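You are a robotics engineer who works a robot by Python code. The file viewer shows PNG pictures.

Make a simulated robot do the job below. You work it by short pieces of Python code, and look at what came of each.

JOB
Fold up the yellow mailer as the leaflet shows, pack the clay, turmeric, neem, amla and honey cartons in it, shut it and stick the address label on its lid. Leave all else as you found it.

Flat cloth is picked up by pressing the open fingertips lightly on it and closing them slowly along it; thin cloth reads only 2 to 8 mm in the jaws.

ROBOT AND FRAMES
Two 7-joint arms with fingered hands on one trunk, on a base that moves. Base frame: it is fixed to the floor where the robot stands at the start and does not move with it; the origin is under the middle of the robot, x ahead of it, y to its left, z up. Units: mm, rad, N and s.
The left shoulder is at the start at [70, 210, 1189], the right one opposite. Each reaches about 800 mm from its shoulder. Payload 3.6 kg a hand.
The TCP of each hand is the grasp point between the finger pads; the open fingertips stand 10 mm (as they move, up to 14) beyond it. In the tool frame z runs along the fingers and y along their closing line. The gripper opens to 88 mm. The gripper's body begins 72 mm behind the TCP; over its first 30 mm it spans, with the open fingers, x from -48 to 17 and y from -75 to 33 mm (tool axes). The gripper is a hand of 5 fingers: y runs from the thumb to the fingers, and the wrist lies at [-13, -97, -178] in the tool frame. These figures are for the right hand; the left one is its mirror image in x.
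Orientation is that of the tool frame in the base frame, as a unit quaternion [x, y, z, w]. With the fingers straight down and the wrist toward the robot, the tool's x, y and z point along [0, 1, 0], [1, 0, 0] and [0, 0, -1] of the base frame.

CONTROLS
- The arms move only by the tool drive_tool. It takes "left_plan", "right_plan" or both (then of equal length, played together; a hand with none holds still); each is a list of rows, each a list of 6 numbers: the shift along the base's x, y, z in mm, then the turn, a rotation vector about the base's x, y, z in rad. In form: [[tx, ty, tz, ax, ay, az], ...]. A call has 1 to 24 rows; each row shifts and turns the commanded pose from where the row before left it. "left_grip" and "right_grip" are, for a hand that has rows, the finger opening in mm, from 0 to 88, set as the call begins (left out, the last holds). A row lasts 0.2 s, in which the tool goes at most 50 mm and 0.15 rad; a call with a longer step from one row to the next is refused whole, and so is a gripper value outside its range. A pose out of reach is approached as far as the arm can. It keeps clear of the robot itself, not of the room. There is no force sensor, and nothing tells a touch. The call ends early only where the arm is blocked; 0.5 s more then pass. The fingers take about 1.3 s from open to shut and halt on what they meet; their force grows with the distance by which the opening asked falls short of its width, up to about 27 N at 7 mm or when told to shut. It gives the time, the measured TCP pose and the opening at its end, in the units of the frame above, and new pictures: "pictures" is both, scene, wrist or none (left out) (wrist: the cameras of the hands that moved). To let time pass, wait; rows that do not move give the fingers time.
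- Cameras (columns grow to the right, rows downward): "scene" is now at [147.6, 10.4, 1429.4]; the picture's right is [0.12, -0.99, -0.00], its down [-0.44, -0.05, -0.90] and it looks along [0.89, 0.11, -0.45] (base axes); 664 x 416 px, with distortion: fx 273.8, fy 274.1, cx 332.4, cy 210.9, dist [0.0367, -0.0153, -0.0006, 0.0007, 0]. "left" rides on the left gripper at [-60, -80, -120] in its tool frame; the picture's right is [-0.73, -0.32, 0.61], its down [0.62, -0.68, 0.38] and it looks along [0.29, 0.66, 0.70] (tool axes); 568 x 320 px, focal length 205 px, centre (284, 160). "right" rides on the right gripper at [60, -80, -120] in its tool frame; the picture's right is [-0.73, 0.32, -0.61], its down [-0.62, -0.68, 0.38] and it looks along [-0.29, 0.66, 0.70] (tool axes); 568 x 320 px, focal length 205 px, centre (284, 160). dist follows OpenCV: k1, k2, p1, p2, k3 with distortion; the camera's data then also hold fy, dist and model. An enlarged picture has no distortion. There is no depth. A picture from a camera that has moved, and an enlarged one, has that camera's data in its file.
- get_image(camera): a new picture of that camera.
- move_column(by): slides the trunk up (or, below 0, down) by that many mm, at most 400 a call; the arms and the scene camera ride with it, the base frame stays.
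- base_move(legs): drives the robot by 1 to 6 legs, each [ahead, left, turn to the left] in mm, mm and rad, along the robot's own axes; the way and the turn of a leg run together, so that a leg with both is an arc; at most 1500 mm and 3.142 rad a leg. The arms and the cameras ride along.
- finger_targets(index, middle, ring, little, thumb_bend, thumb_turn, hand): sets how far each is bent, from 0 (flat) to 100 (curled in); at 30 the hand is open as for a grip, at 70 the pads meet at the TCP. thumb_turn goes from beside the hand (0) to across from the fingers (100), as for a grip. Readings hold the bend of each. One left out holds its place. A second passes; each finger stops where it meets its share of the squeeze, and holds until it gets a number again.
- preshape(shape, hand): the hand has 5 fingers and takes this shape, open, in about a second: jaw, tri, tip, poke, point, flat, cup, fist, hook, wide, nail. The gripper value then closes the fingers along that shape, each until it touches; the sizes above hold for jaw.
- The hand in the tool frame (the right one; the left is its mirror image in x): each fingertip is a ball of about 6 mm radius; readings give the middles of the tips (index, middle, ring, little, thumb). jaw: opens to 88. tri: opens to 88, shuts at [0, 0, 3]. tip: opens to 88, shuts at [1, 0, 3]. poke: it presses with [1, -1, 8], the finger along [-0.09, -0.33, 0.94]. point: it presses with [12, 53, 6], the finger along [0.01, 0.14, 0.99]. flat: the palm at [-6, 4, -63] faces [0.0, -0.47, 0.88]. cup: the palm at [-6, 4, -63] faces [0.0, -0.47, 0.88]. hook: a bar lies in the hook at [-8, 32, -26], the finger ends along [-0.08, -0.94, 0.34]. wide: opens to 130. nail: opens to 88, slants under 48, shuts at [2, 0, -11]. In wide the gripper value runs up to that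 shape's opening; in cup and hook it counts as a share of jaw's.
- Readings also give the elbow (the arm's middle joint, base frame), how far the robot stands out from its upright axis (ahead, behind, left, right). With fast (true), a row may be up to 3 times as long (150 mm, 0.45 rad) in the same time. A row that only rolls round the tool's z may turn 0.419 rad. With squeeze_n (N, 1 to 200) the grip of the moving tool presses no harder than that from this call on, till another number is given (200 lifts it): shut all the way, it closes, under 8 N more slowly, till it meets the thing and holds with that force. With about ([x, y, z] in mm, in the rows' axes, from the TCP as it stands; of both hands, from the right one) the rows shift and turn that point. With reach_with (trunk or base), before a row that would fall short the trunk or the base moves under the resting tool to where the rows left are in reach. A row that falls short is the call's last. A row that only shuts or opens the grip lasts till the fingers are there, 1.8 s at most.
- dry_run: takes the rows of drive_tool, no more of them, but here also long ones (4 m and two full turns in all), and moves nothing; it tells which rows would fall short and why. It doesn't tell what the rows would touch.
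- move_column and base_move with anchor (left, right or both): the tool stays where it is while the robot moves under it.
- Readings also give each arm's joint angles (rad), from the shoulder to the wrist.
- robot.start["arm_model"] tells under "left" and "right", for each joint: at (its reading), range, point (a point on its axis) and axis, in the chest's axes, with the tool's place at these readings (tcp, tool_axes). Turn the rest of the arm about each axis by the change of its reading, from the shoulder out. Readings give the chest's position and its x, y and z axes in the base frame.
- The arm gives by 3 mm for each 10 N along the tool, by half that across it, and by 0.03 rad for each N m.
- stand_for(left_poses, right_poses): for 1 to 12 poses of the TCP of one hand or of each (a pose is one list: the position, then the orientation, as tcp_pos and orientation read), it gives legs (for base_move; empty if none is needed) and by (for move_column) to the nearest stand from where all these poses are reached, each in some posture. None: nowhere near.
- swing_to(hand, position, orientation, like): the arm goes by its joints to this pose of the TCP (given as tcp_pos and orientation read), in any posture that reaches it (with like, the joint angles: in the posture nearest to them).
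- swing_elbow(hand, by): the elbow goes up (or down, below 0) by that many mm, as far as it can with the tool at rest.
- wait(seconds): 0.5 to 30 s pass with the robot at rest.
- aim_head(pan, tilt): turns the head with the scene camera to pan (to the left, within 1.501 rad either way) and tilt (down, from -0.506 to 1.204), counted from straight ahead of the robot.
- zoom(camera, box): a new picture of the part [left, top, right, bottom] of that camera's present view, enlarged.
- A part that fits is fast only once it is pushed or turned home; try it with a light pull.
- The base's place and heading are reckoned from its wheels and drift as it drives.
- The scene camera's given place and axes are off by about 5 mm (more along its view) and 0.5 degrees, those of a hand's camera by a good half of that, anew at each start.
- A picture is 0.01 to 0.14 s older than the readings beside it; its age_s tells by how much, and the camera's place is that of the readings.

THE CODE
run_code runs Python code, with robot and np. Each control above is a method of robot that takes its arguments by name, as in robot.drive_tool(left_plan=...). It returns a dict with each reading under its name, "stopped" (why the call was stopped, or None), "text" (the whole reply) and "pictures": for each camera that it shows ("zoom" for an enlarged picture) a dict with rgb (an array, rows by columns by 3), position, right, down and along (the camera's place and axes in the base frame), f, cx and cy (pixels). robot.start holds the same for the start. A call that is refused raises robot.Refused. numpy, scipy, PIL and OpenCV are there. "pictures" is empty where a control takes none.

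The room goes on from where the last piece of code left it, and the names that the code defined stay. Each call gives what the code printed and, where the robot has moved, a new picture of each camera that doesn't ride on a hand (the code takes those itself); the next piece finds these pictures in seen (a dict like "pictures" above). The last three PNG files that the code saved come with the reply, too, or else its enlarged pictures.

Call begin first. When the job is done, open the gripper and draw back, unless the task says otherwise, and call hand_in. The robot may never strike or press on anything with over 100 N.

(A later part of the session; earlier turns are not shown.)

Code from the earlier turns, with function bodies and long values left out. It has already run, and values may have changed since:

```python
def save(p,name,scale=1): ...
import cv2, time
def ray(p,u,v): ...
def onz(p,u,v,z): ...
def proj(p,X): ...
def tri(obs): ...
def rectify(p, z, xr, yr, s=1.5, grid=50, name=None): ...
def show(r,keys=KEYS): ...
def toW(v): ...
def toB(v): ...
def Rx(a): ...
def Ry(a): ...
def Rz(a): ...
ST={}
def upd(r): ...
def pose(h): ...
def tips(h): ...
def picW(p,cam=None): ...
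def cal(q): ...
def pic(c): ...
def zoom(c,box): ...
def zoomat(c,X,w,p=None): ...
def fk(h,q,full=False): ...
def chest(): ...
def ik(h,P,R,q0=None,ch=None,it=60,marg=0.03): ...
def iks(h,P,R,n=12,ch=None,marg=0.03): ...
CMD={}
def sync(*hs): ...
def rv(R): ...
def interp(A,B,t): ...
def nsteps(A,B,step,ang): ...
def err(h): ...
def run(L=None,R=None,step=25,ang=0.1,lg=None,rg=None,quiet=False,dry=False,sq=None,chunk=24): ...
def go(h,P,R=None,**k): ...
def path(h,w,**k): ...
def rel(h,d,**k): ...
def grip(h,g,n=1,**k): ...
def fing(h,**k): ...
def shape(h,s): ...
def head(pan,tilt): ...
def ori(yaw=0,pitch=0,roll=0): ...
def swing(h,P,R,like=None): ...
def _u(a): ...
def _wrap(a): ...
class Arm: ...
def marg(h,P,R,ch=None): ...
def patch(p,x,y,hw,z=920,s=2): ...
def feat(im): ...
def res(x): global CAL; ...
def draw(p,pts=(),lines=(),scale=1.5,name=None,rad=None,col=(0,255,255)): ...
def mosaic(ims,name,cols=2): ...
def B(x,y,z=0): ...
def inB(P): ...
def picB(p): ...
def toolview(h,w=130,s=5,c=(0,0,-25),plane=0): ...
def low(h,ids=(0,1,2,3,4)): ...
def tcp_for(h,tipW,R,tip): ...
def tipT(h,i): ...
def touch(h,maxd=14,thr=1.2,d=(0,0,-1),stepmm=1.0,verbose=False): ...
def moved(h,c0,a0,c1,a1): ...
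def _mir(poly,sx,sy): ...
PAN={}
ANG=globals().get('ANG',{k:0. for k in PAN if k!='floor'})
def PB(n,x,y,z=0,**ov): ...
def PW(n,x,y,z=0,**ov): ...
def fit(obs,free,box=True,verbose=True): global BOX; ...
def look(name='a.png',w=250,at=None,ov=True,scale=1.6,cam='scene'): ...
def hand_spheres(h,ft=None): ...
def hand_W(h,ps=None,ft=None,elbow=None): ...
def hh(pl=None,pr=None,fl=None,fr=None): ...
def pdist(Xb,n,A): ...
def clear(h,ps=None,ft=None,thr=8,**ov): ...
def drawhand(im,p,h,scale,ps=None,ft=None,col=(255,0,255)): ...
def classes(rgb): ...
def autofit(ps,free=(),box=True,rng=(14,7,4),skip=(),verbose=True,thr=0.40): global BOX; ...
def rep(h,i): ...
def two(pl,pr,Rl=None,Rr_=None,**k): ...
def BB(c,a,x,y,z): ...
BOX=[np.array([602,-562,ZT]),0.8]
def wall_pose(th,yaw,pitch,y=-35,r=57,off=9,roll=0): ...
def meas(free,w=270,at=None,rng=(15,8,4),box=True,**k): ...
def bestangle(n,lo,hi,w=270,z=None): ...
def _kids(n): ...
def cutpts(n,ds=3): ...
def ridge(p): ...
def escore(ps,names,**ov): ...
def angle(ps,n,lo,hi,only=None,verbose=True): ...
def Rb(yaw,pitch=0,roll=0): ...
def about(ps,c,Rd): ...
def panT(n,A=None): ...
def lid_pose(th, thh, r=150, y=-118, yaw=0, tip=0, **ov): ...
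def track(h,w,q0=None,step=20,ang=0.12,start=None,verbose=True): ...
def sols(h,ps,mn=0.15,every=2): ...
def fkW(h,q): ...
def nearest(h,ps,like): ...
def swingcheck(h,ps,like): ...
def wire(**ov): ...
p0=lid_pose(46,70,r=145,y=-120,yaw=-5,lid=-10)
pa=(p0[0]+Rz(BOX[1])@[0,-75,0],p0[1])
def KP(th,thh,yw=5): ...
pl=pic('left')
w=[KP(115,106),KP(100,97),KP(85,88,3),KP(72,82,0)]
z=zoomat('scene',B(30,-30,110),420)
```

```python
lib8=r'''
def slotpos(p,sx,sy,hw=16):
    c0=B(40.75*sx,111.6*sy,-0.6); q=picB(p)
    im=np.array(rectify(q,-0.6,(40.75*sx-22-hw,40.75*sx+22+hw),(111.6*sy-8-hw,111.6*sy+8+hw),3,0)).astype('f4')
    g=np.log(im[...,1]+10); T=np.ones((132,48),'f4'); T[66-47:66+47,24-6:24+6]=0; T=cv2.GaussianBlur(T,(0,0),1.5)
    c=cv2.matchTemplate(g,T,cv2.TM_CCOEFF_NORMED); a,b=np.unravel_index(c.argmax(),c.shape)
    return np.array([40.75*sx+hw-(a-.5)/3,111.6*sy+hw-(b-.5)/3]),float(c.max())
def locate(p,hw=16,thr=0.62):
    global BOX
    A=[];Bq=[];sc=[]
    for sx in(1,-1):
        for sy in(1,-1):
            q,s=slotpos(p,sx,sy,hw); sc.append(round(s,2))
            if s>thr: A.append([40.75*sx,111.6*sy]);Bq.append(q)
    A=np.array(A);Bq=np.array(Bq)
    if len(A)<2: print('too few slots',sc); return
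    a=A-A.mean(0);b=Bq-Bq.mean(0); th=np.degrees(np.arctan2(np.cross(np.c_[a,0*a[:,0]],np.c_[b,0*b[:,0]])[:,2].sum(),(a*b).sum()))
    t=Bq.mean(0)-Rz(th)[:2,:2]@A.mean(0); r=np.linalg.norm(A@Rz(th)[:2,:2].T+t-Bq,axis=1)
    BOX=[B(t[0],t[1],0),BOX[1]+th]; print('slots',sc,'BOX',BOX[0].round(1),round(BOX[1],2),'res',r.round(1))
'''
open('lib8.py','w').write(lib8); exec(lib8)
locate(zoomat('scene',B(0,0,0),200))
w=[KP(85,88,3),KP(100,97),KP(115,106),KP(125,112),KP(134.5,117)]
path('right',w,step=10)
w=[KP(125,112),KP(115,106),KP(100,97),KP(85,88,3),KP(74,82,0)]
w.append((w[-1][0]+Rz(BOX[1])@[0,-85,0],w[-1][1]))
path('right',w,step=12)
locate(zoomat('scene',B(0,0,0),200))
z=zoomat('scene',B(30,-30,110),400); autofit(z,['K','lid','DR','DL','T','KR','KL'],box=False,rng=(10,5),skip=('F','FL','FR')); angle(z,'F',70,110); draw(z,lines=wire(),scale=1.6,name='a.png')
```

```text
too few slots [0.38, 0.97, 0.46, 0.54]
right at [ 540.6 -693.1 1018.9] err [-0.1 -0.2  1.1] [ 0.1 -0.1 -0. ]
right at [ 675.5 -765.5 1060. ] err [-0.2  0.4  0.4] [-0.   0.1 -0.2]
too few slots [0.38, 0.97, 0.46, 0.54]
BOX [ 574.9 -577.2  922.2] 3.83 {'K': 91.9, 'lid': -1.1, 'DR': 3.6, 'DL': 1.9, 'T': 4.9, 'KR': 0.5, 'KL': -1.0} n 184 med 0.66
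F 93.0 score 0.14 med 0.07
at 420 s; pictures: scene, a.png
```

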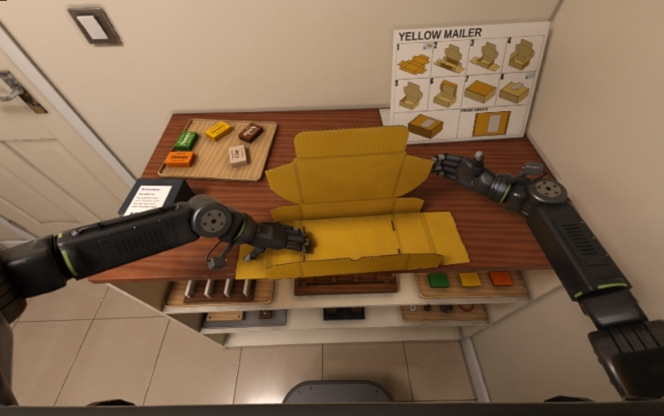

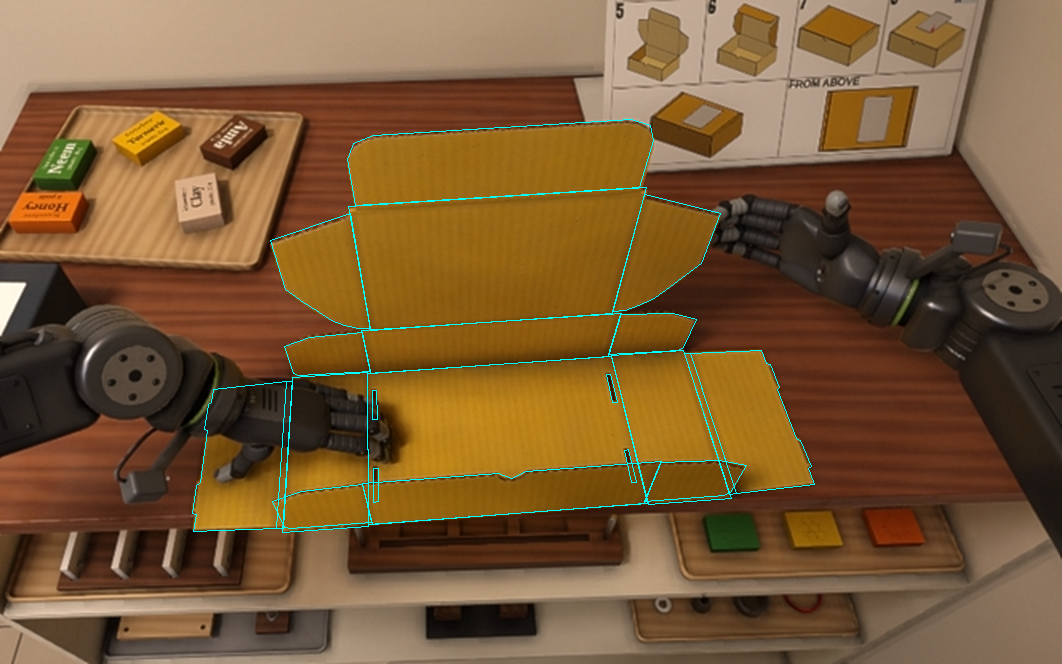

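```python
rel('left',[0,0,25],step=8)
RL=Rb(-88,-1,0)
w=[(B(-12,35,16),RL)]; print(clear('left',w[0],thr=20))
path('left',w,step=15)
go('left',B(-12,35,-2),step=6); go('left',B(-12,35,-11),step=3); print(low('left'),inB(tips('left')).round())
w=[(B(30,-300,160),Rb(85,0,-45)),(B(0,-290,130),Rb(80,-10,0))]
print(CMD['right'][1].round(2),w[0][1].round(2)); 
w[0]=(w[0][0],interp(CMD['right'],w[1],0.4)[1])
track('right',w); print([clear('right',p_,thr=20) for p_ in w])
path('right',w,step=20)
shape('right','point'); fing('right',index=5); robot.wait(seconds=0.5); s=pic('scene'); print(ST['right_fingertips'],ST['right_bend'])
z=zoomat('scene',B(30,-60,90),420); autofit(z,['K','lid'],rng=(10,5),skip=('F','FL','FR')); angle(z,'F',70,110); drawhand(draw(z,lines=wire(),scale=1.6),z,'right',1.6).save('a.png')
```

```text
left at [ 543.6 -403.5  933.6] err [ 1.8 -0.8 -0.6] [-0.1  0.4 -0.1]
{'floor': (19.9, 't1')}
left at [ 561.5 -546.   936.2] err [ 0.9 -2.9 -2. ] [-0.2  0.2 -0.1]
left at [ 561.  -544.2  919. ] err [ 0.3 -1.1 -1.2] [-0.2  0.2 -0.1]
left at [ 561.6 -544.6  914.1] err [ 1.  -1.5  2.9] [-1.3 -0.2 -0.2]
[-0.7  0.1  0.7 18.6 -1.7] [[-13. -38.   5.]
 [  0. -38.   6.]
 [ 14. -38.   7.]
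 [ 29. -31.  25.]
 [-14. 104.   4.]]
[[ 0.14  0.99 -0.07]
 [ 0.01  0.07  1.  ]
 [ 0.99 -0.14  0.  ]] [[-0.71  0.02  0.71]
 [ 0.01  1.   -0.01]
 [-0.71  0.   -0.71]]
   [ 625. -875. 1082.] marg 0.00 jump 0.36 [ 1.02  1.07 -1.19  1.01  2.62 -1.41 -0.69]
   [ 594. -867. 1052.] marg 0.00 jump 0.14 [ 1.47  1.21 -1.64  1.65  1.95 -1.18 -1.14]
[{}, {}]
right at [ 595.6 -866.6 1053.4] err [ 1.3 -0.   1.2] [ 0.  -0.2  0. ]
[[8.4, 76.2, -16.3], [-8.4, -6.3, -49.7], [-21.6, -8.3, -52.1], [-32.2, -8.2, -55.4], [14.9, 24.3, -21.0]] [6.0, 100.0, 100.0, 99.0, 96.0, 87.0]
BOX [ 575.4 -577.1  922.2] 3.76 {'K': 92.1, 'lid': -0.2} n 209 med 0.63
F 92.0 score 0.14 med 0.07
at 435 s; pictures: scene, a.png
```

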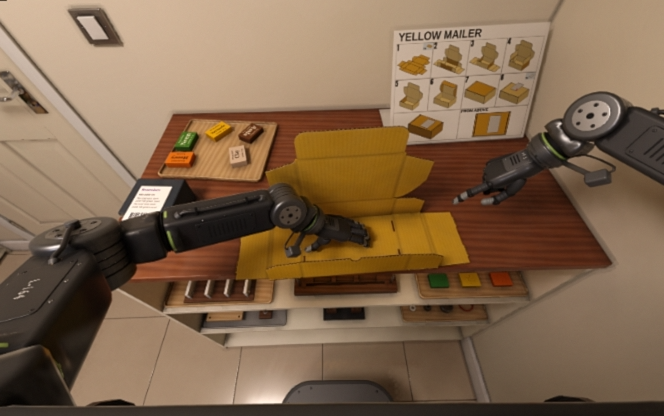

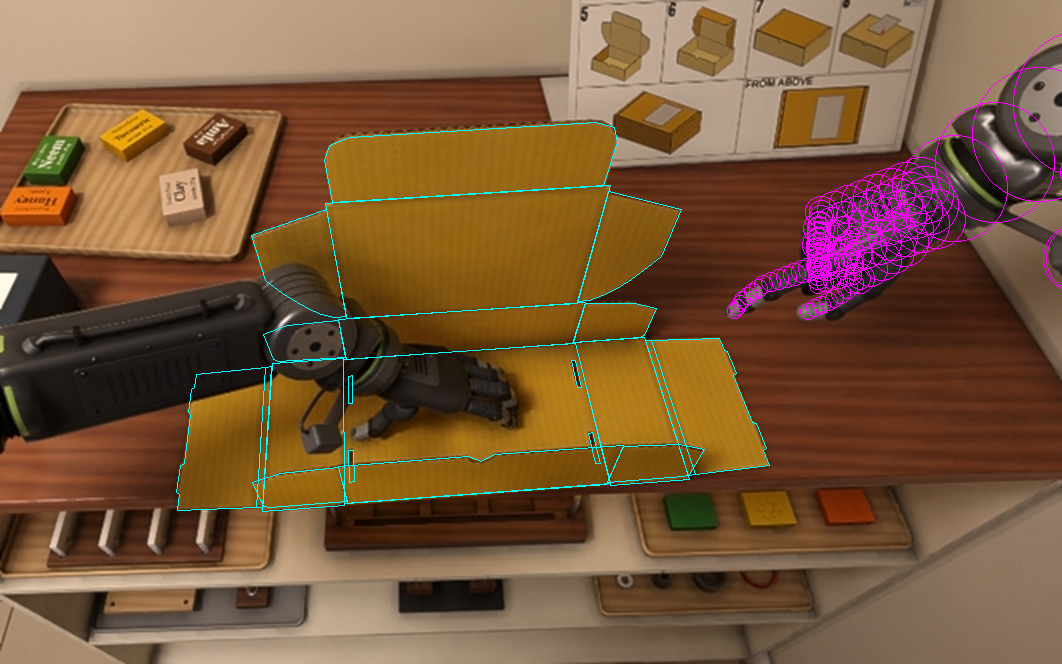

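```python
lib9=r'''
def clear2(h,ps,S,Lb,A,ignore=(),tipl=('t0',)):
    P,R=ps; Xb=inB(S[:,:3]@R.T+P); best=(99,'','')
    for n in PAN:
        d=pdist(Xb,n,A)-S[:,3]
        if n in ignore: d=np.where(np.isin(Lb,tipl),99,d+ (4 if True else 0))
        i=d.argmin()
        if d[i]<best[0]: best=(round(float(d[i]),1),n,str(Lb[i]))
    d=Xb[:,2]+1.5-S[:,3]; i=d.argmin()
    if d[i]<best[0]: best=(round(float(d[i]),1),'table',str(Lb[i]))
    return best
def search(h,pts,yaws,pitches,rolls=(0,),tip=None,ignore=(),tipl=('t0',),top=4,other=True,cap=12):
    """pts: list of (tip in box frame, angle overrides)"""
    S,Lb=hand_spheres(h); tip=tipT(h,0) if tip is None else tip; out=[]
    O,lo=hand_W('left' if h=='right' else 'right')
    for yw in yaws:
      for pi in pitches:
        for ro in rolls:
            R=Rb(yw,pi,ro); mm=9; cc=(99,); dd=999
            for X,ov in pts:
                ps=(B(*X)-R@tip,R); mm=min(mm,marg(h,*ps))
                if mm<0.08: break
                cc=min(cc,clear2(h,ps,S,Lb,{**ANG,**ov},ignore,tipl))
                if other: dd=min(dd,(np.linalg.norm((S[:,:3]@R.T+ps[0])[:,None]-O[None,:,:3],axis=2)-S[:,None,3]-O[None,:,3]).min())
            if mm>=0.08: out.append((round(min(cc[0],dd-3,cap)+min(mm,0.5)*10,1),(yw,pi,ro),round(float(mm),2),cc,round(float(dd))))
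    out.sort(key=lambda a:-a[0])
    for o in out[:top]: print(o)
    return out[0][1] if out else None
def tippath(h,pts,R,tip=None,**k):
    tip=tipT(h,0) if tip is None else tip
    Rs=R if isinstance(R,list) else [R]*len(pts)
    return path(h,[(B(*X)-r@tip,r) for X,r in zip(pts,Rs)],**k)
'''
open('lib9.py','w').write(lib9); exec(lib9)
ANG.update(DR=0,DL=0,T=0,KR=0,KL=0)
pf=[(PB('F',-76.5-57,-85,7,F=a),{'F':a}) for a in(100,65)]
of=search('right',pf,(60,75,90),(-10,-25,-40),ignore=('F',))
pk=[(PB('K',76.5+57,-88,7,K=a),{'K':min(a,92)}) for a in(100,65)]
ok=search('right',pk,(30,45,60,75),(0,-15,-30),ignore=('K',))
```

```text
(np.float64(8.3), (60, -40, 0), 0.28, (5.5, 'F', 'f0'), 58)
(np.float64(6.7), (75, -40, 0), 0.29, (3.8, 'F', 'f0'), 59)
(np.float64(5.8), (90, -25, 0), 0.39, (1.9, 'F', 'f0'), 61)
(np.float64(5.7), (75, -25, 0), 0.3, (2.7, 'F', 'f0'), 61)
(np.float64(12.5), (30, 0, 0), 0.47, (7.8, 'lid', 't0'), 59)
(12.5, (45, 0, 0), 0.61, (7.5, 'lid', 't0'), 59)
(10.6, (30, -15, 0), 0.55, (5.6, 'lid', 't0'), 59)
(2.2, (45, -15, 0), 0.57, (-2.8, 'DR', 'palm'), 59)
at 435 s; pictures: none, as the robot has not moved
```

```python
R_=Rb(75,-30,0)
def Fp(a,r=57,y=-85): return PB('F',-76.5-r,y,7,F=a)
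tippath('right',[(-50,-110,110),(-52,-85,85),Fp(108),Fp(92),Fp(80),Fp(70)],R_,step=14)
z=zoomat('scene',B(-40,0,20),230); angle(z,'F',50,110); ims=[draw(z,lines=wire(),scale=1)]
tippath('right',[Fp(85),Fp(106)],R_,step=10)
z=zoomat('scene',B(-40,0,20),230); angle(z,'F',50,110); ims.append(draw(z,lines=wire(),scale=1))
mosaic(ims,'a.png')
```

```text
right at [ 486.8 -741.  1002. ] err [ 1.2  1.1 -0.1] [ 0.2 -0.3 -0.3]
F 71.0 score 0.22 med 0.06
right at [ 524.3 -737.2 1001. ] err [1.2 1.1 0.3] [ 0.2 -0.2 -0.1]
F 83.0 score 0.20 med 0.05
at 441 s; pictures: scene, a.png
```

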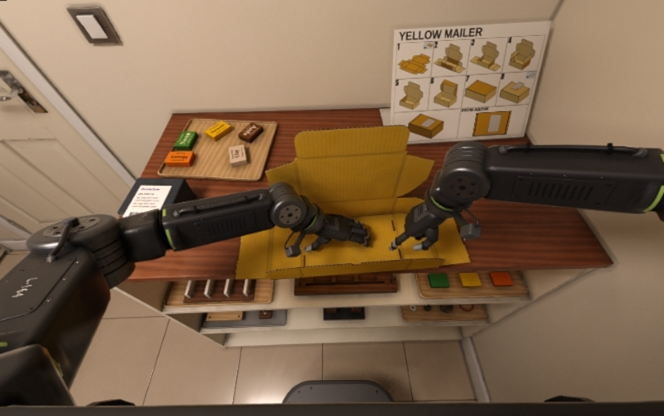

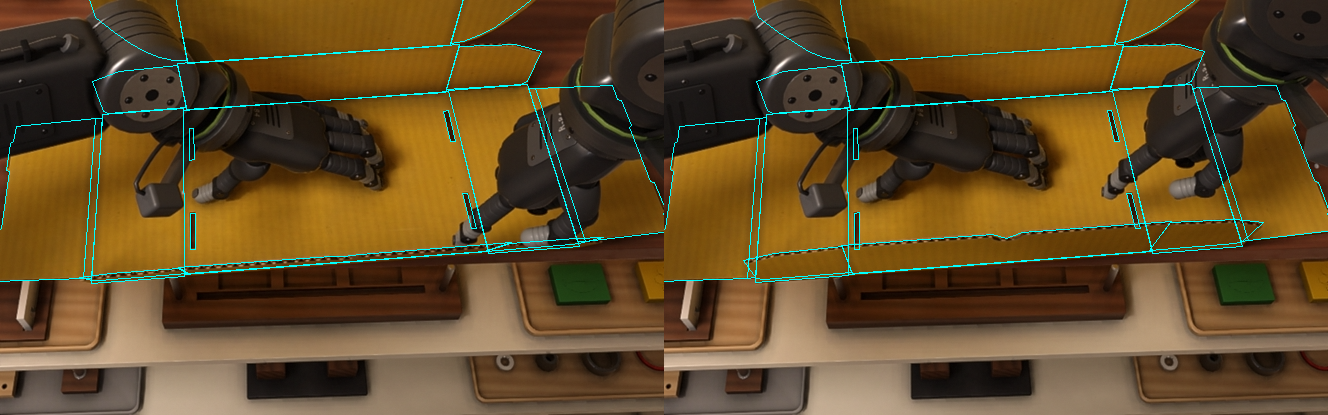

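```python
R2=Rb(45,0,0)
def Kp(a,r=57,y=-88): return PB('K',76.5+r,y,7,K=a)
pts=[(-45,-100,100),(20,-100,90),Kp(108),Kp(92),Kp(78)]; Rs=[R_,R2,R2,R2,R2]
for X,r_ in zip(pts,Rs): ps=(B(*X)-r_@tipT('right',0),r_); print(clear('right',ps),hh(pr=ps))
tippath('right',pts,Rs,step=14)
z=zoomat('scene',B(30,-30,110),400); autofit(z,['K','lid'],box=False,rng=(25,10,5),skip=('F','FL','FR')); ims=[draw(z,lines=wire(),scale=1)]
tippath('right',[Kp(92),Kp(108)],R2,step=10)
z=zoomat('scene',B(30,-30,110),400); autofit(z,['K','lid'],box=False,rng=(25,10,5),skip=('F','FL','FR')); ims.append(draw(z,lines=wire(),scale=1))
mosaic(ims,'a.png')
def earp(n,a,d=45,z=30,off=7.5):
    sx=-1 if n[0]=='F' else 1; sy=1 if n[1]=='L' else -1
    return PB(n,sx*(76.5+z),sy*(115.5+d),-off,**{n:a})
for n in('FR','KR'):
    print(n); search('right',[(earp(n,a,z=35),{n:a}) for a in(0,30,60,95,130)],(60,75,90,100),(5,-10,-25),(-20,0,20),ignore=(n,))
```

```text
{} (86.1, 'f0', 't0')
{} (72.6, 'f1', 't0')
{} (54.5, 't3', 't0')
{'K': (0.9, 't0'), 'lid': (2.9, 'f0'), 'DR': (3.5, 'palm')} (62.8, 't3', 't0')
{'K': (-1.9, 'f0'), 'lid': (-6.4, 'f0'), 'DR': (-6.5, 'palm')} (71.0, 't3', 't0')
right at [ 618.9 -723.4  962.9] err [ 0.7  0.3 -0.1] [ 0.1 -0.3  0.1]
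BOX [ 575.4 -577.1  922.2] 3.76 {'K': 78.0, 'lid': 0.0} n 197 med 0.49
right at [ 591.3 -723.5  957.5] err [ 2.   1.  -0.6] [ 0.1 -0.2  0. ]
BOX [ 575.4 -577.1  922.2] 3.76 {'K': 81.2, 'lid': -0.5} n 186 med 0.62
FR
(12.5, (100, 5, -20), 0.68, (7.5, 'FR', 'f0'), 52)
(11.3, (90, 5, -20), 0.61, (6.3, 'FR', 'f0'), 52)
(np.float64(10.3), (60, 5, 0), 0.46, (5.7, 'FR', 'f0'), 52)
(9.5, (75, 5, 0), 0.63, (4.5, 'FR', 'f0'), 52)
KR
(np.float64(9.1), (60, -10, 20), 0.41, (5.0, 'KR', 'f0'), 52)
(np.float64(6.4), (60, 5, 20), 0.44, (2.0, 'KR', 'f0'), 52)
(np.float64(5.6), (60, -25, 20), 0.32, (2.4, 'DR', 'palm'), 52)
(np.float64(4.7), (75, -10, 20), 0.19, (2.8, 'DR', 'palm'), 52)
at 447 s; pictures: scene, a.png
```

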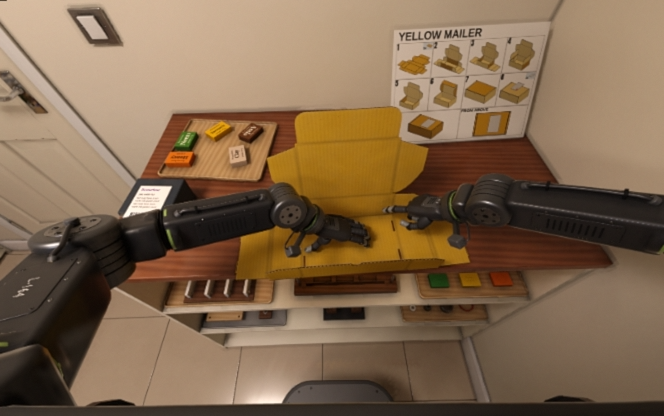

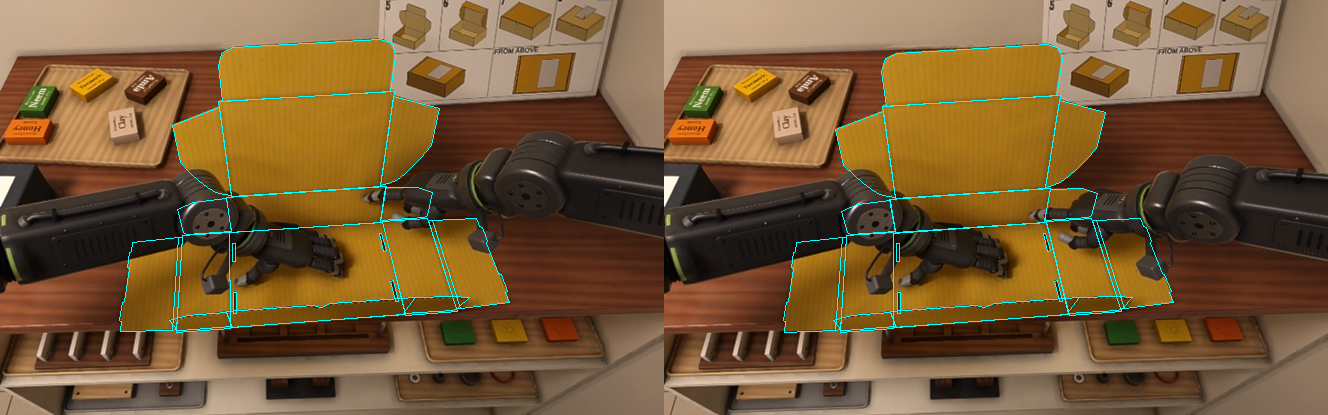

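```python
def checkpath(h,w,ignore=(),tipl=('t0',),step=12,start=None,**ov):
    S,Lb=hand_spheres(h); cur=start or CMD[h]; o='left' if h=='right' else 'right'; O,_=hand_W(o); out=[]
    for wp in w:
        k=nsteps(cur,wp,step,0.1); cc=(99,);dd=999;mm=9
        for j in range(k):
            ps=interp(cur,wp,(j+1)/k); cc=min(cc,clear2(h,ps,S,Lb,{**ANG,**ov},ignore,tipl)); mm=min(mm,marg(h,*ps))
            dd=min(dd,(np.linalg.norm((S[:,:3]@ps[1].T+ps[0])[:,None]-O[None,:,:3],axis=2)-S[:,None,3]-O[None,:,3]).min())
        cur=wp; out.append((cc,round(float(dd)),round(float(mm),2)))
    for x in out: print('   ',x)
    return min(x[0][0] for x in out)
def TP(h,X,R,tip=None): return (B(*X)-R@(tipT(h,0) if tip is None else tip),R)
R1=Rb(85,0,-15)
w=[TP('right',(10,-110,95),R2),TP('right',(-60,-160,125),R1),TP('right',(-108,-162,100),R1),TP('right',earp('FR',-18,z=36),R1)]
m=checkpath('right',w)
if m>3:
    path('right',w,step=20)
    tippath('right',[earp('FR',a,z=36) for a in(0,20,40,60,80,100,115,130)],R1,step=8)
    z=zoomat('scene',B(-20,-110,30),170); angle(z,'F',70,110,only=['F','FL']); angle(z,'FR',60,150); ims=[draw(z,lines=wire(),scale=1)]
    tippath('right',[earp('FR',a,z=36) for a in(110,90,65)],R1,step=10)
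    z=zoomat('scene',B(-20,-110,30),170); angle(z,'F',70,110,only=['F','FL']); angle(z,'FR',50,150); ims.append(draw(z,lines=wire(),scale=1))
    mosaic(ims,'a.png')
```

```text
((34.0, 'K', 't0'), 58, 0.37)
    ((53.2, 'FR', 't4'), 86, 0.38)
    ((36.0, 'FR', 't0'), 151, 0.36)
    ((14.4, 'FR', 't0'), 135, 0.38)
right at [ 495.8 -815.1  940.6] err [ 0.9  1.  -1.4] [ 0.3 -0.   0.1]
right at [ 551.3 -750.9  949.7] err [ 0.9 -2.3  0.3] [ 1.  -0.   0.3]
F 90.0 score 0.02 med 0.01
FR 70.0 score 0.04 med 0.04
right at [ 556.4 -790.3  948.6] err [ 0.9  1.4 -0.2] [ 0.2 -0.2  0.2]
F 91.0 score 0.02 med 0.01
FR 70.0 score 0.06 med 0.04
at 457 s; pictures: scene, a.png
```

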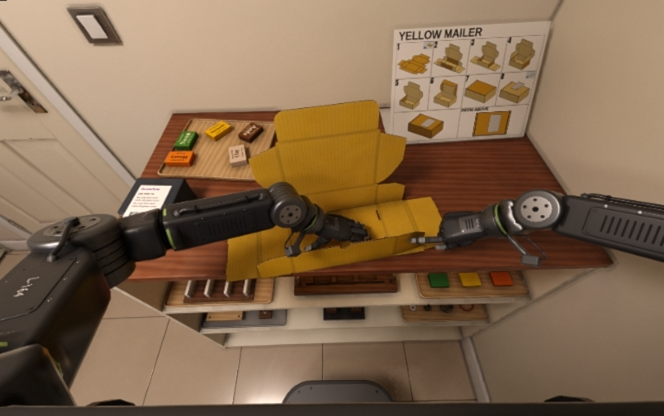

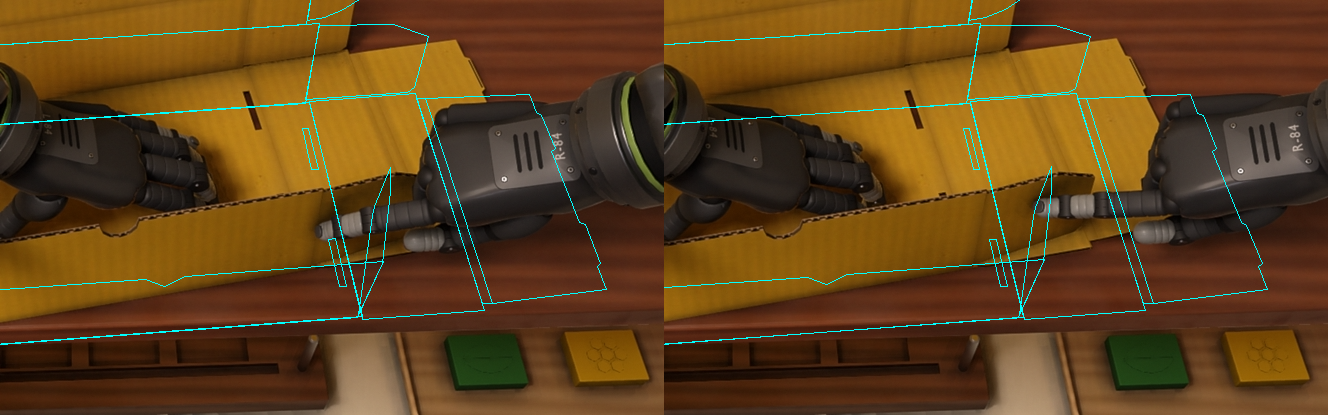

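```python
print(err('left'),low('left'))
rel('right',[-25,-20,20],step=15); rel('right',[0,-30,80],step=20)
z=zoomat('scene',[600,-560,1010],420); draw(z,lines=wire(),scale=1.6,name='a.png'); save(pic('right'),'b.png',1.6)
```

```text
(array([ 1.07 , -2.393,  5.3  ]), array([-1.59 , -0.263, -0.43 ])) [ 1.2  1.9  3.1 21.4  1.2]
right at [ 532.4 -811.3  969. ] err [1.9 0.3 0.2] [ 0.2 -0.1 -0.1]
right at [ 532.1 -842.  1047.2] err [ 1.6 -0.3 -1.6] [ 0.3 -0.  -0.1]
at 461 s; pictures: scene, a.png, b.png
```

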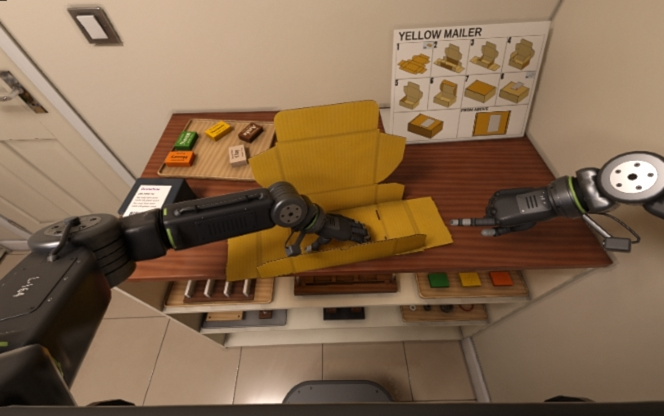

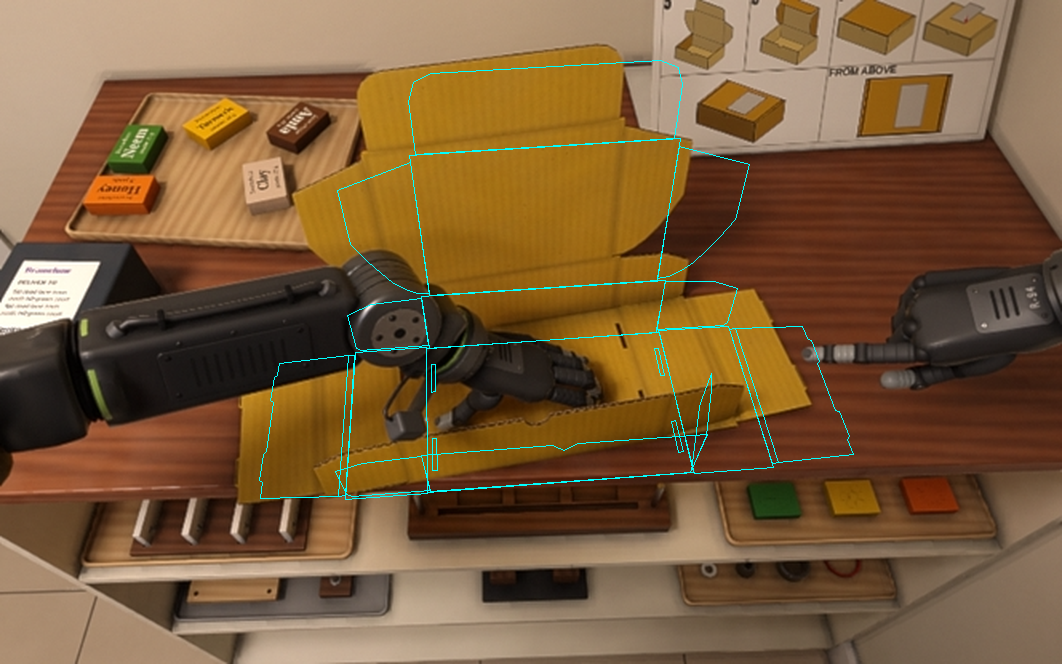

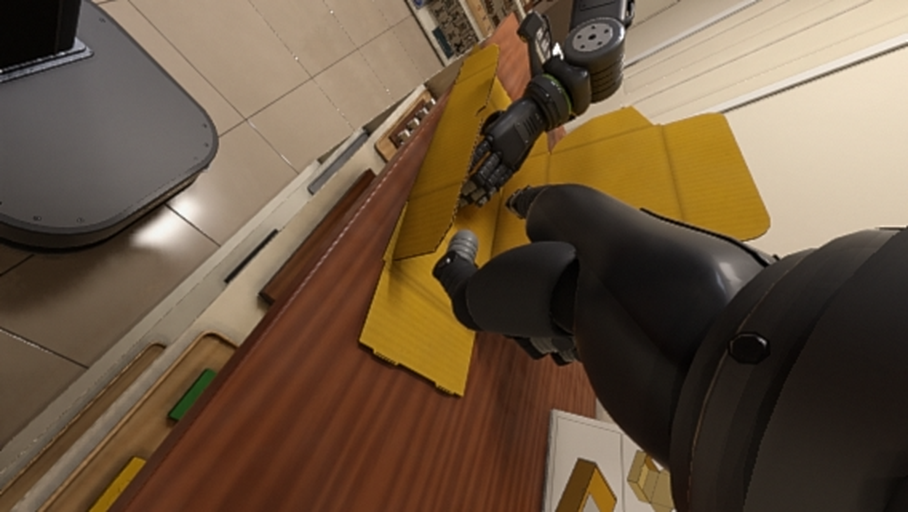

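```python
def pk(p,n,x,y,u,v,s=1.6): return (p,n,x,y,u/s-0.5+0.5/s,v/s-0.5+0.5/s)
ANG.update(FR=10,F=90)
fit([pk(z,'IR',71,-265,754,290),pk(z,'IR',-71,-265,809,405),pk(z,'IL',-71,265,238,502),pk(z,'IL',71,265,243,397),pk(z,'floor',40.7,-111.6,622,335)],[])
autofit(z,['K','lid'],rng=(10,5),skip=('F','FL','FR'))
angle(z,'F',70,120,only=['F','FL']); angle(z,'FR',-10,60); draw(z,lines=wire(),scale=1.6,name='a.png')
print(inB(tips('left')).round())
```

```text
BOX [ 591.  -549.5  922.2] 11.28 {} res mm [ 2.8  3.3 13.9 16.3  3. ]
BOX [ 596.2 -548.8  922.2] 9.87 {'K': 82.9, 'lid': -0.1} n 218 med 0.64
F 95.0 score 0.14 med 0.06
FR 6.0 score 0.13 med 0.05
[[-45. -62.   6.]
 [-31. -63.   5.]
 [-17. -63.   8.]
 [ -1. -59.  26.]
 [-29.  79.   5.]]
at 461 s; pictures: a.png
```

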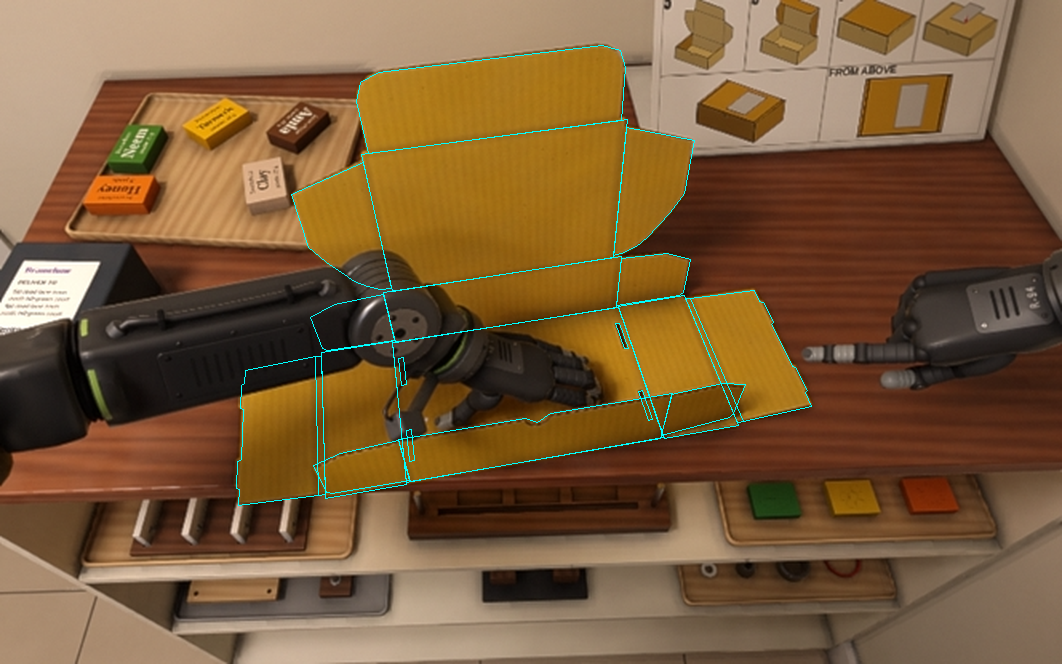

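```python
rel('left',[0,0,18],step=6)
RL=Rb(-91,-1,0)
for x in(-50,-55): print(x,clear('left',(B(x,22,-2),RL),F=90,thr=10),clear('left',(B(x,22,-2),RL),F=90,FR=130,thr=12).get('FR'))
ANG['FR']=6
def earw(n,angs,ofun,h='right',**k): return [TP(h,earp(n,a,**k),Rb(*ofun(a))) for a in angs]
PLh=(B(-54,22,-2),RL)
for y0,y1,pi in[(20,90,-15),(35,85,-15),(35,85,-25),(45,75,-20)]:
    res_=[]
    for a in(0,30,60,90,130):
        ps=TP('right',earp('FR',a,d=56,z=20),Rb(y0+(y1-y0)*a/130,pi,0)); S,Lb=hand_spheres('right')
        res_.append((round(float(marg('right',*ps)),2),clear2('right',ps,S,Lb,{**ANG,'FR':a},('FR',))[0:3:2],hh(PLh,ps)[0]))
    print(y0,y1,pi,res_)
```

```text
left at [ 562.3 -545.9  927.9] err [ 1.7 -2.8 -1.3] [-0.   0.3 -0.1]
-50 {'floor': (1.4, 't1'), 'F': (5.3, 'palm'), 'table': (2.9, 't1')} None
-55 {'floor': (1.4, 't1'), 'F': (0.5, 'palm'), 'table': (2.9, 't1')} None
20 90 -15 [(0.22, (7.1, 'f0'), 110.5), (0.41, (6.3, 'f0'), 101.9), (0.59, (5.1, 'f0'), 85.0), (0.61, (3.9, 'f0'), 61.8), (0.53, (2.3, 'f0'), 24.6)]
35 85 -15 [(0.31, (7.7, 'f0'), 110.9), (0.49, (6.8, 'f0'), 102.2), (0.6, (5.4, 'f0'), 85.2), (0.6, (3.9, 'f0'), 61.8), (0.57, (2.1, 'f0'), 24.4)]
35 85 -25 [(0.34, (5.6, 'f0'), 109.1), (0.47, (4.2, 'f0'), 100.2), (0.51, (2.8, 'f0'), 83.2), (0.47, (1.5, 'f0'), 59.7), (0.47, (-0.7, 'f0'), 21.8)]
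45 75 -20 [(0.38, (7.2, 'f0'), 110.2), (0.53, (5.8, 'f0'), 101.3), (0.56, (4.1, 'f0'), 84.2), (0.55, (2.5, 'f0'), 60.7), (0.54, (0.2, 'f0'), 22.7)]
at 462 s; pictures: scene
```

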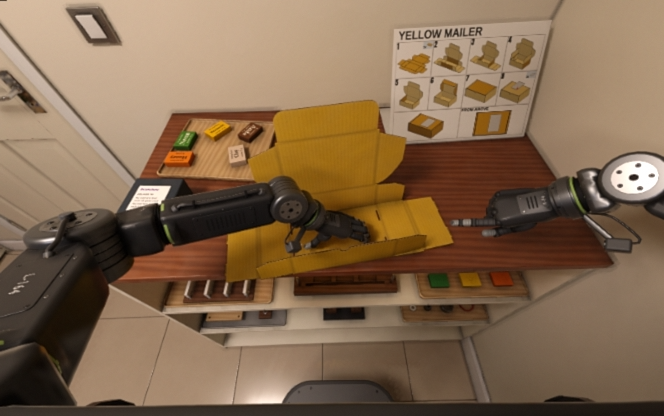

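```python
go('left',B(-42,22,4),RL,step=8); go('left',B(-42,22,-10),step=4); go('left',B(-55,22,-10),step=4); go('left',B(-55,22,-18),step=3); print(low('left'),inB(tips('left')).round())
z=zoomat('scene',B(30,-30,90),420); autofit(z,['K'],rng=(10,5),skip=('F','FL','FR')); angle(z,'F',70,120,only=['F','FL']); angle(z,'FR',-10,60)
of=lambda a:(32+53*a/130,-14,0)
w0=earw('FR',[-15],of,d=56,z=20)[0]
w=[(w0[0]+[-10,0,95],w0[1]),w0]
if checkpath('right',w)>3:
    path('right',w,step=20)
    path('right',earw('FR',[5,20,35,50,62],of,d=56,z=20),step=10); print(err('left'))
    z=zoomat('scene',B(30,-30,90),420); autofit(z,['K'],rng=(10,5),skip=('F','FL','FR')); angle(z,'F',70,120,only=['F','FL'])
    z=zoomat('scene',B(-20,-110,30),170); angle(z,'FR',0,100); draw(z,lines=wire(),scale=1.6,name='a.png')
```

```text
left at [ 552.9 -536.7  925.8] err [ 1.9 -2.3 -0.4] [-0.   0.2 -0.3]
left at [ 552.8 -536.7  915.7] err [ 1.7 -2.4  3.5] [-1.2 -0.2 -0.1]
left at [ 541.6 -540.4  914.5] err [ 3.3 -3.8  2.3] [-1.2 -0.4  0.3]
left at [ 542.7 -540.4  914.1] err [ 4.5 -3.9  9.9] [-1.6 -0.6  0.3]
[-2.  -1.   0.8 19.2 -0.2] [[-57. -54.   4.]
 [-42. -56.   5.]
 [-29. -53.   7.]
 [-14. -48.  25.]
 [-52.  88.   6.]]
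BOX [ 594.  -550.2  922.2] 9.7 {'K': 83.2} n 219 med 0.58
F 95.0 score 0.13 med 0.06
FR 6.0 score 0.13 med 0.05
    ((59.8, 'FR', 't0'), 142, 0.01)
    ((17.3, 'table', 't0'), 111, 0.03)
right at [ 458.8 -774.7  943.5] err [ 0.4  0.7 -0.5] [ 0.2 -0.3 -0. ]
right at [ 555.6 -774.7  937.2] err [ 1.1 -0.1 -0.9] [ 0.3 -0.1  0.1]
(array([ 3.918, -5.151, 10.8  ]), array([-2.186, -0.748,  0.389]))
BOX [ 593.8 -549.8  922.2] 9.62 {'K': 83.2} n 202 med 0.53
F 92.0 score 0.12 med 0.06
FR 63.0 score 0.20 med 0.04
at 474 s; pictures: scene, a.png
```

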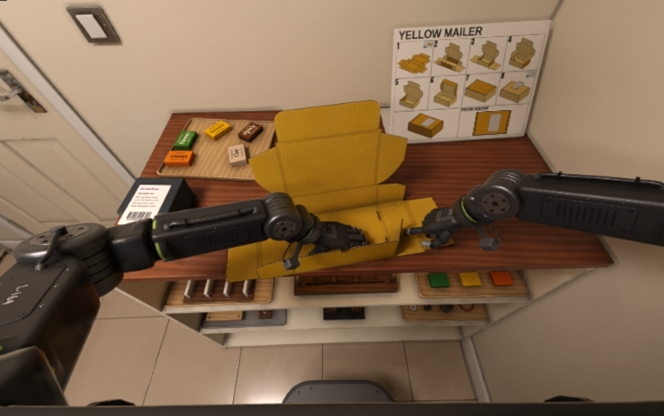

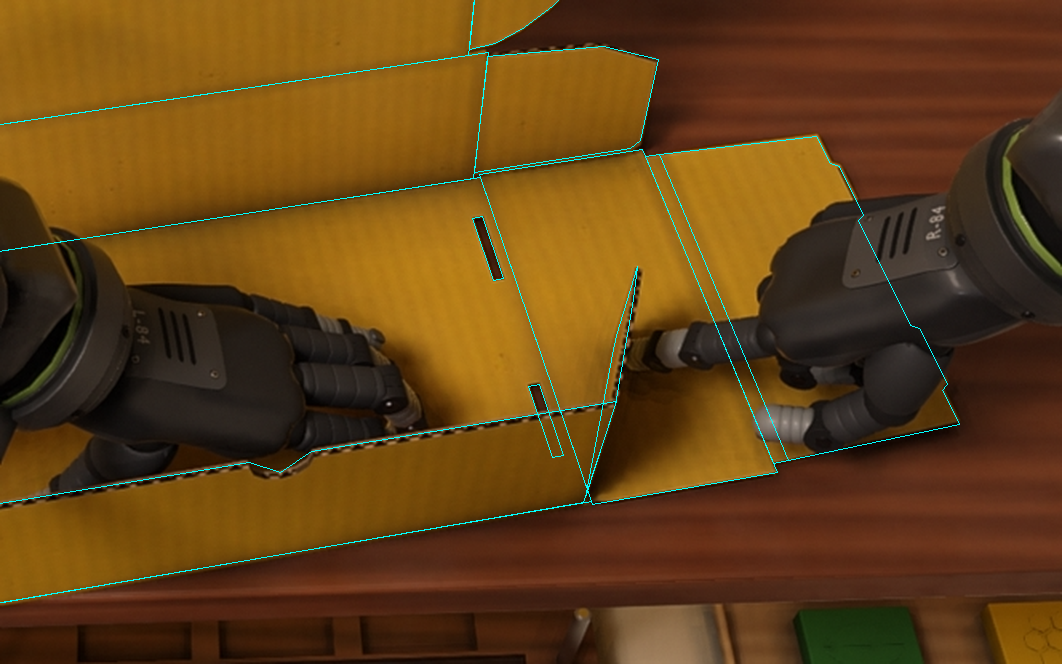

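```python
path('right',earw('FR',[80,95,110,122,131],of,d=56,z=20),step=10)
z=zoomat('scene',B(-20,-110,30),170); angle(z,'F',80,110,only=['F']); angle(z,'FR',90,150); ims=[draw(z,lines=wire(),scale=1)]
path('right',earw('FR',[110,90,70],of,d=56,z=20),step=12)
z=zoomat('scene',B(-20,-110,30),170); angle(z,'F',80,110,only=['F']); angle(z,'FR',60,150); ims.append(draw(z,lines=wire(),scale=1))
mosaic(ims,'a.png')
S,Lb=hand_spheres('right')
for y0,y1,pi,ro in[(70,60,-10,15),(60,45,-10,10),(70,50,0,10),(75,55,-15,0),(60,60,-20,20)]:
    res_=[]
    for a in(-12,0,30,60,90,130):
        ps=TP('right',earp('KR',a,d=58,z=22),Rb(y0+(y1-y0)*a/130,pi,ro))
        res_.append((round(float(marg('right',*ps)),2),clear2('right',ps,S,Lb,{**ANG,'KR':max(a,0)},('KR',)),hh(pr=ps)[0]))
    print(y0,y1,pi,ro,res_)
```

```text
right at [ 582.8 -717.7  940.2] err [ 1.2  0.1 -2. ] [ 0.  -0.   0.1]
F 90.0 score 0.27 med 0.02
FR 127.0 score 0.13 med 0.04
right at [ 562.9 -762.1  944.1] err [ 1.8  1.  -2.2] [ 0.1 -0.1  0.1]
F 90.0 score 0.25 med 0.02
FR 83.0 score 0.15 med 0.05
70 60 -10 15 [(0.18, (10.3, 'KR', 'f0'), 152.9), (0.26, (-0.2, 'KR', 'f0'), 147.4), (0.38, (4.5, 'KR', 'f0'), 127.3), (0.46, (5.3, 'KR', 'f0'), 100.0), (0.55, (6.0, 'KR', 'f0'), 69.8), (0.6, (-6.5, 'FR', 't4'), 43.3)]
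60 45 -10 10 [(0.47, (5.3, 'KR', 'f0'), 152.4), (0.49, (-2.8, 'KR', 'f0'), 147.0), (0.56, (0.3, 'KR', 'f0'), 127.1), (0.64, (4.1, 'KR', 'f0'), 100.0), (0.67, (5.3, 'KR', 'f0'), 69.8), (0.71, (-4.1, 'FR', 'thumb'), 43.3)]
70 50 0 10 [(0.24, (5.9, 'KR', 'f0'), 152.9), (0.34, (-2.4, 'KR', 'f0'), 147.4), (0.52, (2.4, 'KR', 'f0'), 127.3), (0.63, (5.6, 'KR', 'f0'), 100.0), (0.74, (7.5, 'KR', 'f0'), 69.8), (0.82, (-6.7, 'FR', 't4'), 43.3)]
75 55 -15 0 [(0.44, (2.7, 'KR', 'f0'), 149.8), (0.49, (-2.2, 'KR', 'f0'), 144.4), (0.55, (-2.8, 'KR', 'f0'), 124.8), (0.57, (1.0, 'KR', 'f0'), 98.1), (0.59, (3.1, 'KR', 'f0'), 68.4), (0.62, (-4.0, 'FR', 'thumb'), 42.1)]
60 60 -20 20 [(0.25, (13.2, 'KR', 'f0'), 152.9), (0.28, (3.4, 'KR', 'f0'), 147.4), (0.36, (5.8, 'KR', 'f0'), 127.3), (0.39, (5.1, 'KR', 'f0'), 100.0), (0.44, (4.5, 'KR', 'f0'), 69.8), (0.45, (3.3, 'FR', 't4'), 43.3)]
at 477 s; pictures: scene, a.png
```

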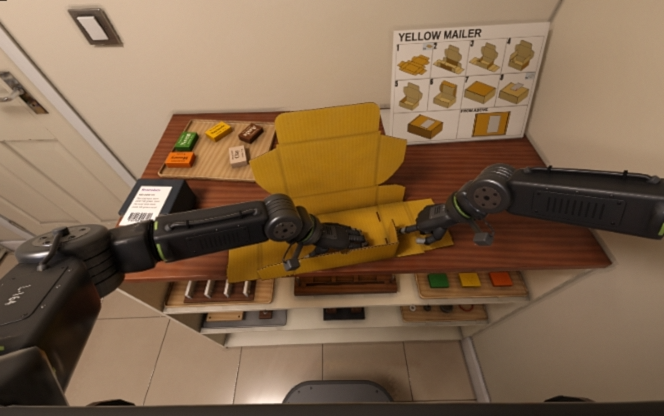

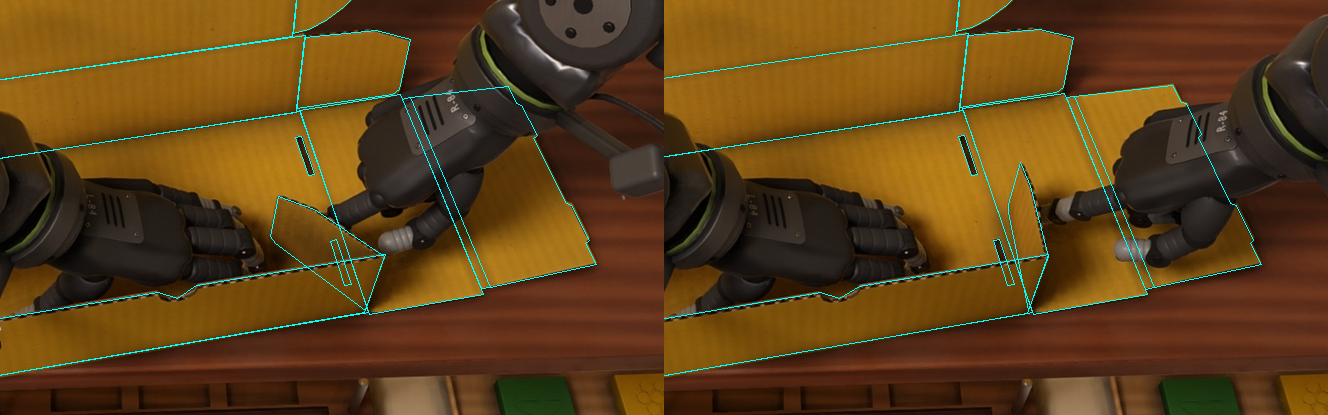

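```python
path('right',earw('FR',[95,115,130,138],of,d=56,z=20),step=12)
path('right',earw('FR',[115,95,72],of,d=56,z=20),step=14)
z=zoomat('scene',B(-20,-110,30),170); angle(z,'FR',60,150)
ok_=lambda a:(62+18*max(a,0)/130,-18,18)
w0=earw('KR',[-14],ok_,d=58,z=22)[0]
w=[TP('right',(-15,-205,40),Rb(60,-16,8)),TP('right',(95,-208,35),w0[1]),w0]
m=checkpath('right',w)
for a in(0,30,60,90,120,137): ps=earw('KR',[a],ok_,d=58,z=22)[0]; print(a,round(marg('right',*ps),2),clear2('right',ps,S,Lb,{**ANG,'KR':a},('KR',)),hh(pr=ps))
```

```text
right at [ 581.  -708.5  946.1] err [ 1.5  0.9 -0.1] [ 0.3 -0.1 -0.3]
right at [ 563.6 -759.5  944.1] err [ 0.2  1.7 -1.9] [ 0.3 -0.2  0.1]
FR 91.0 score 0.15 med 0.05
    ((17.5, 'SR', 't0'), 81, 0.51)
    ((13.1, 'KR', 'f0'), 142, 0.2)
    ((9.6, 'KR', 'f0'), 154, 0.22)
0 0.31 (2.1, 'KR', 'f0') (147.6, 't3', 't0')
30 0.33 (5.0, 'KR', 'f0') (127.4, 't3', 't0')
60 0.36 (4.3, 'KR', 'f0') (100.1, 't3', 't0')
90 0.36 (3.7, 'KR', 'f0') (69.9, 't3', 't0')
120 0.36 (3.6, 'KR', 'f0') (46.5, 't3', 't0')
137 0.32 (-2.5, 'DR', 'palm') (43.4, 't3', 't0')
at 481 s; pictures: scene, 517_zoom.png
```

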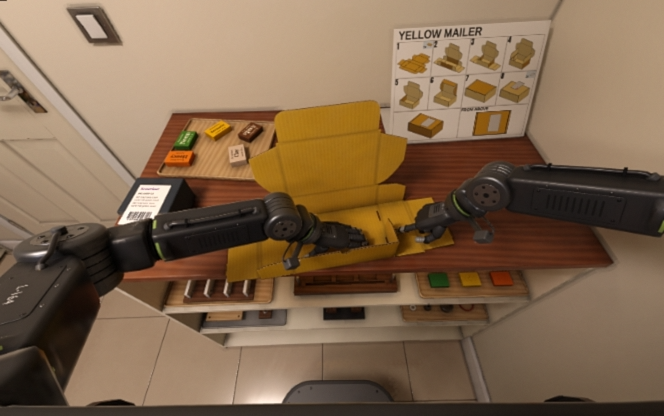

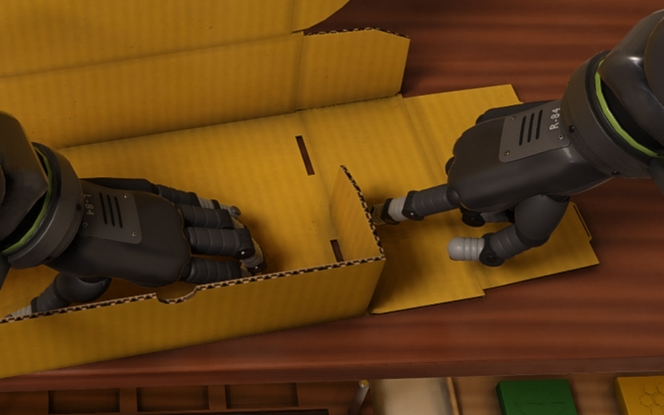

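```python
ok_=lambda a:(62+16*max(a,0)/130,-18,18-8*max(a-90,0)/47)
path('right',w,step=20)
path('right',earw('KR',[5,20,35,50,62],ok_,d=58,z=22),step=10); print(err('left'))
z=zoomat('scene',B(30,-30,90),420); autofit(z,['K'],rng=(10,5),skip=('F','FL','FR','KR')); 
z=zoomat('scene',B(20,-110,30),170); angle(z,'KR',0,100); draw(z,lines=wire(),scale=1.6,name='a.png')
```

```text
right at [ 690.4 -768.1  950.7] err [ 1.8  0.5 -1.9] [ 0.1 -0.  -0.2]
right at [ 629.  -764.8  960.4] err [ 2.  -1.4 -0.4] [ 0.  -0.  -0.2]
(array([ 3.697, -5.182, 11.1  ]), array([-2.082, -0.871,  0.276]))
BOX [ 593.8 -550.1  922.2] 9.54 {'K': 92.4} n 140 med 0.43
KR 59.0 score 0.17 med 0.03
at 487 s; pictures: scene, a.png
```

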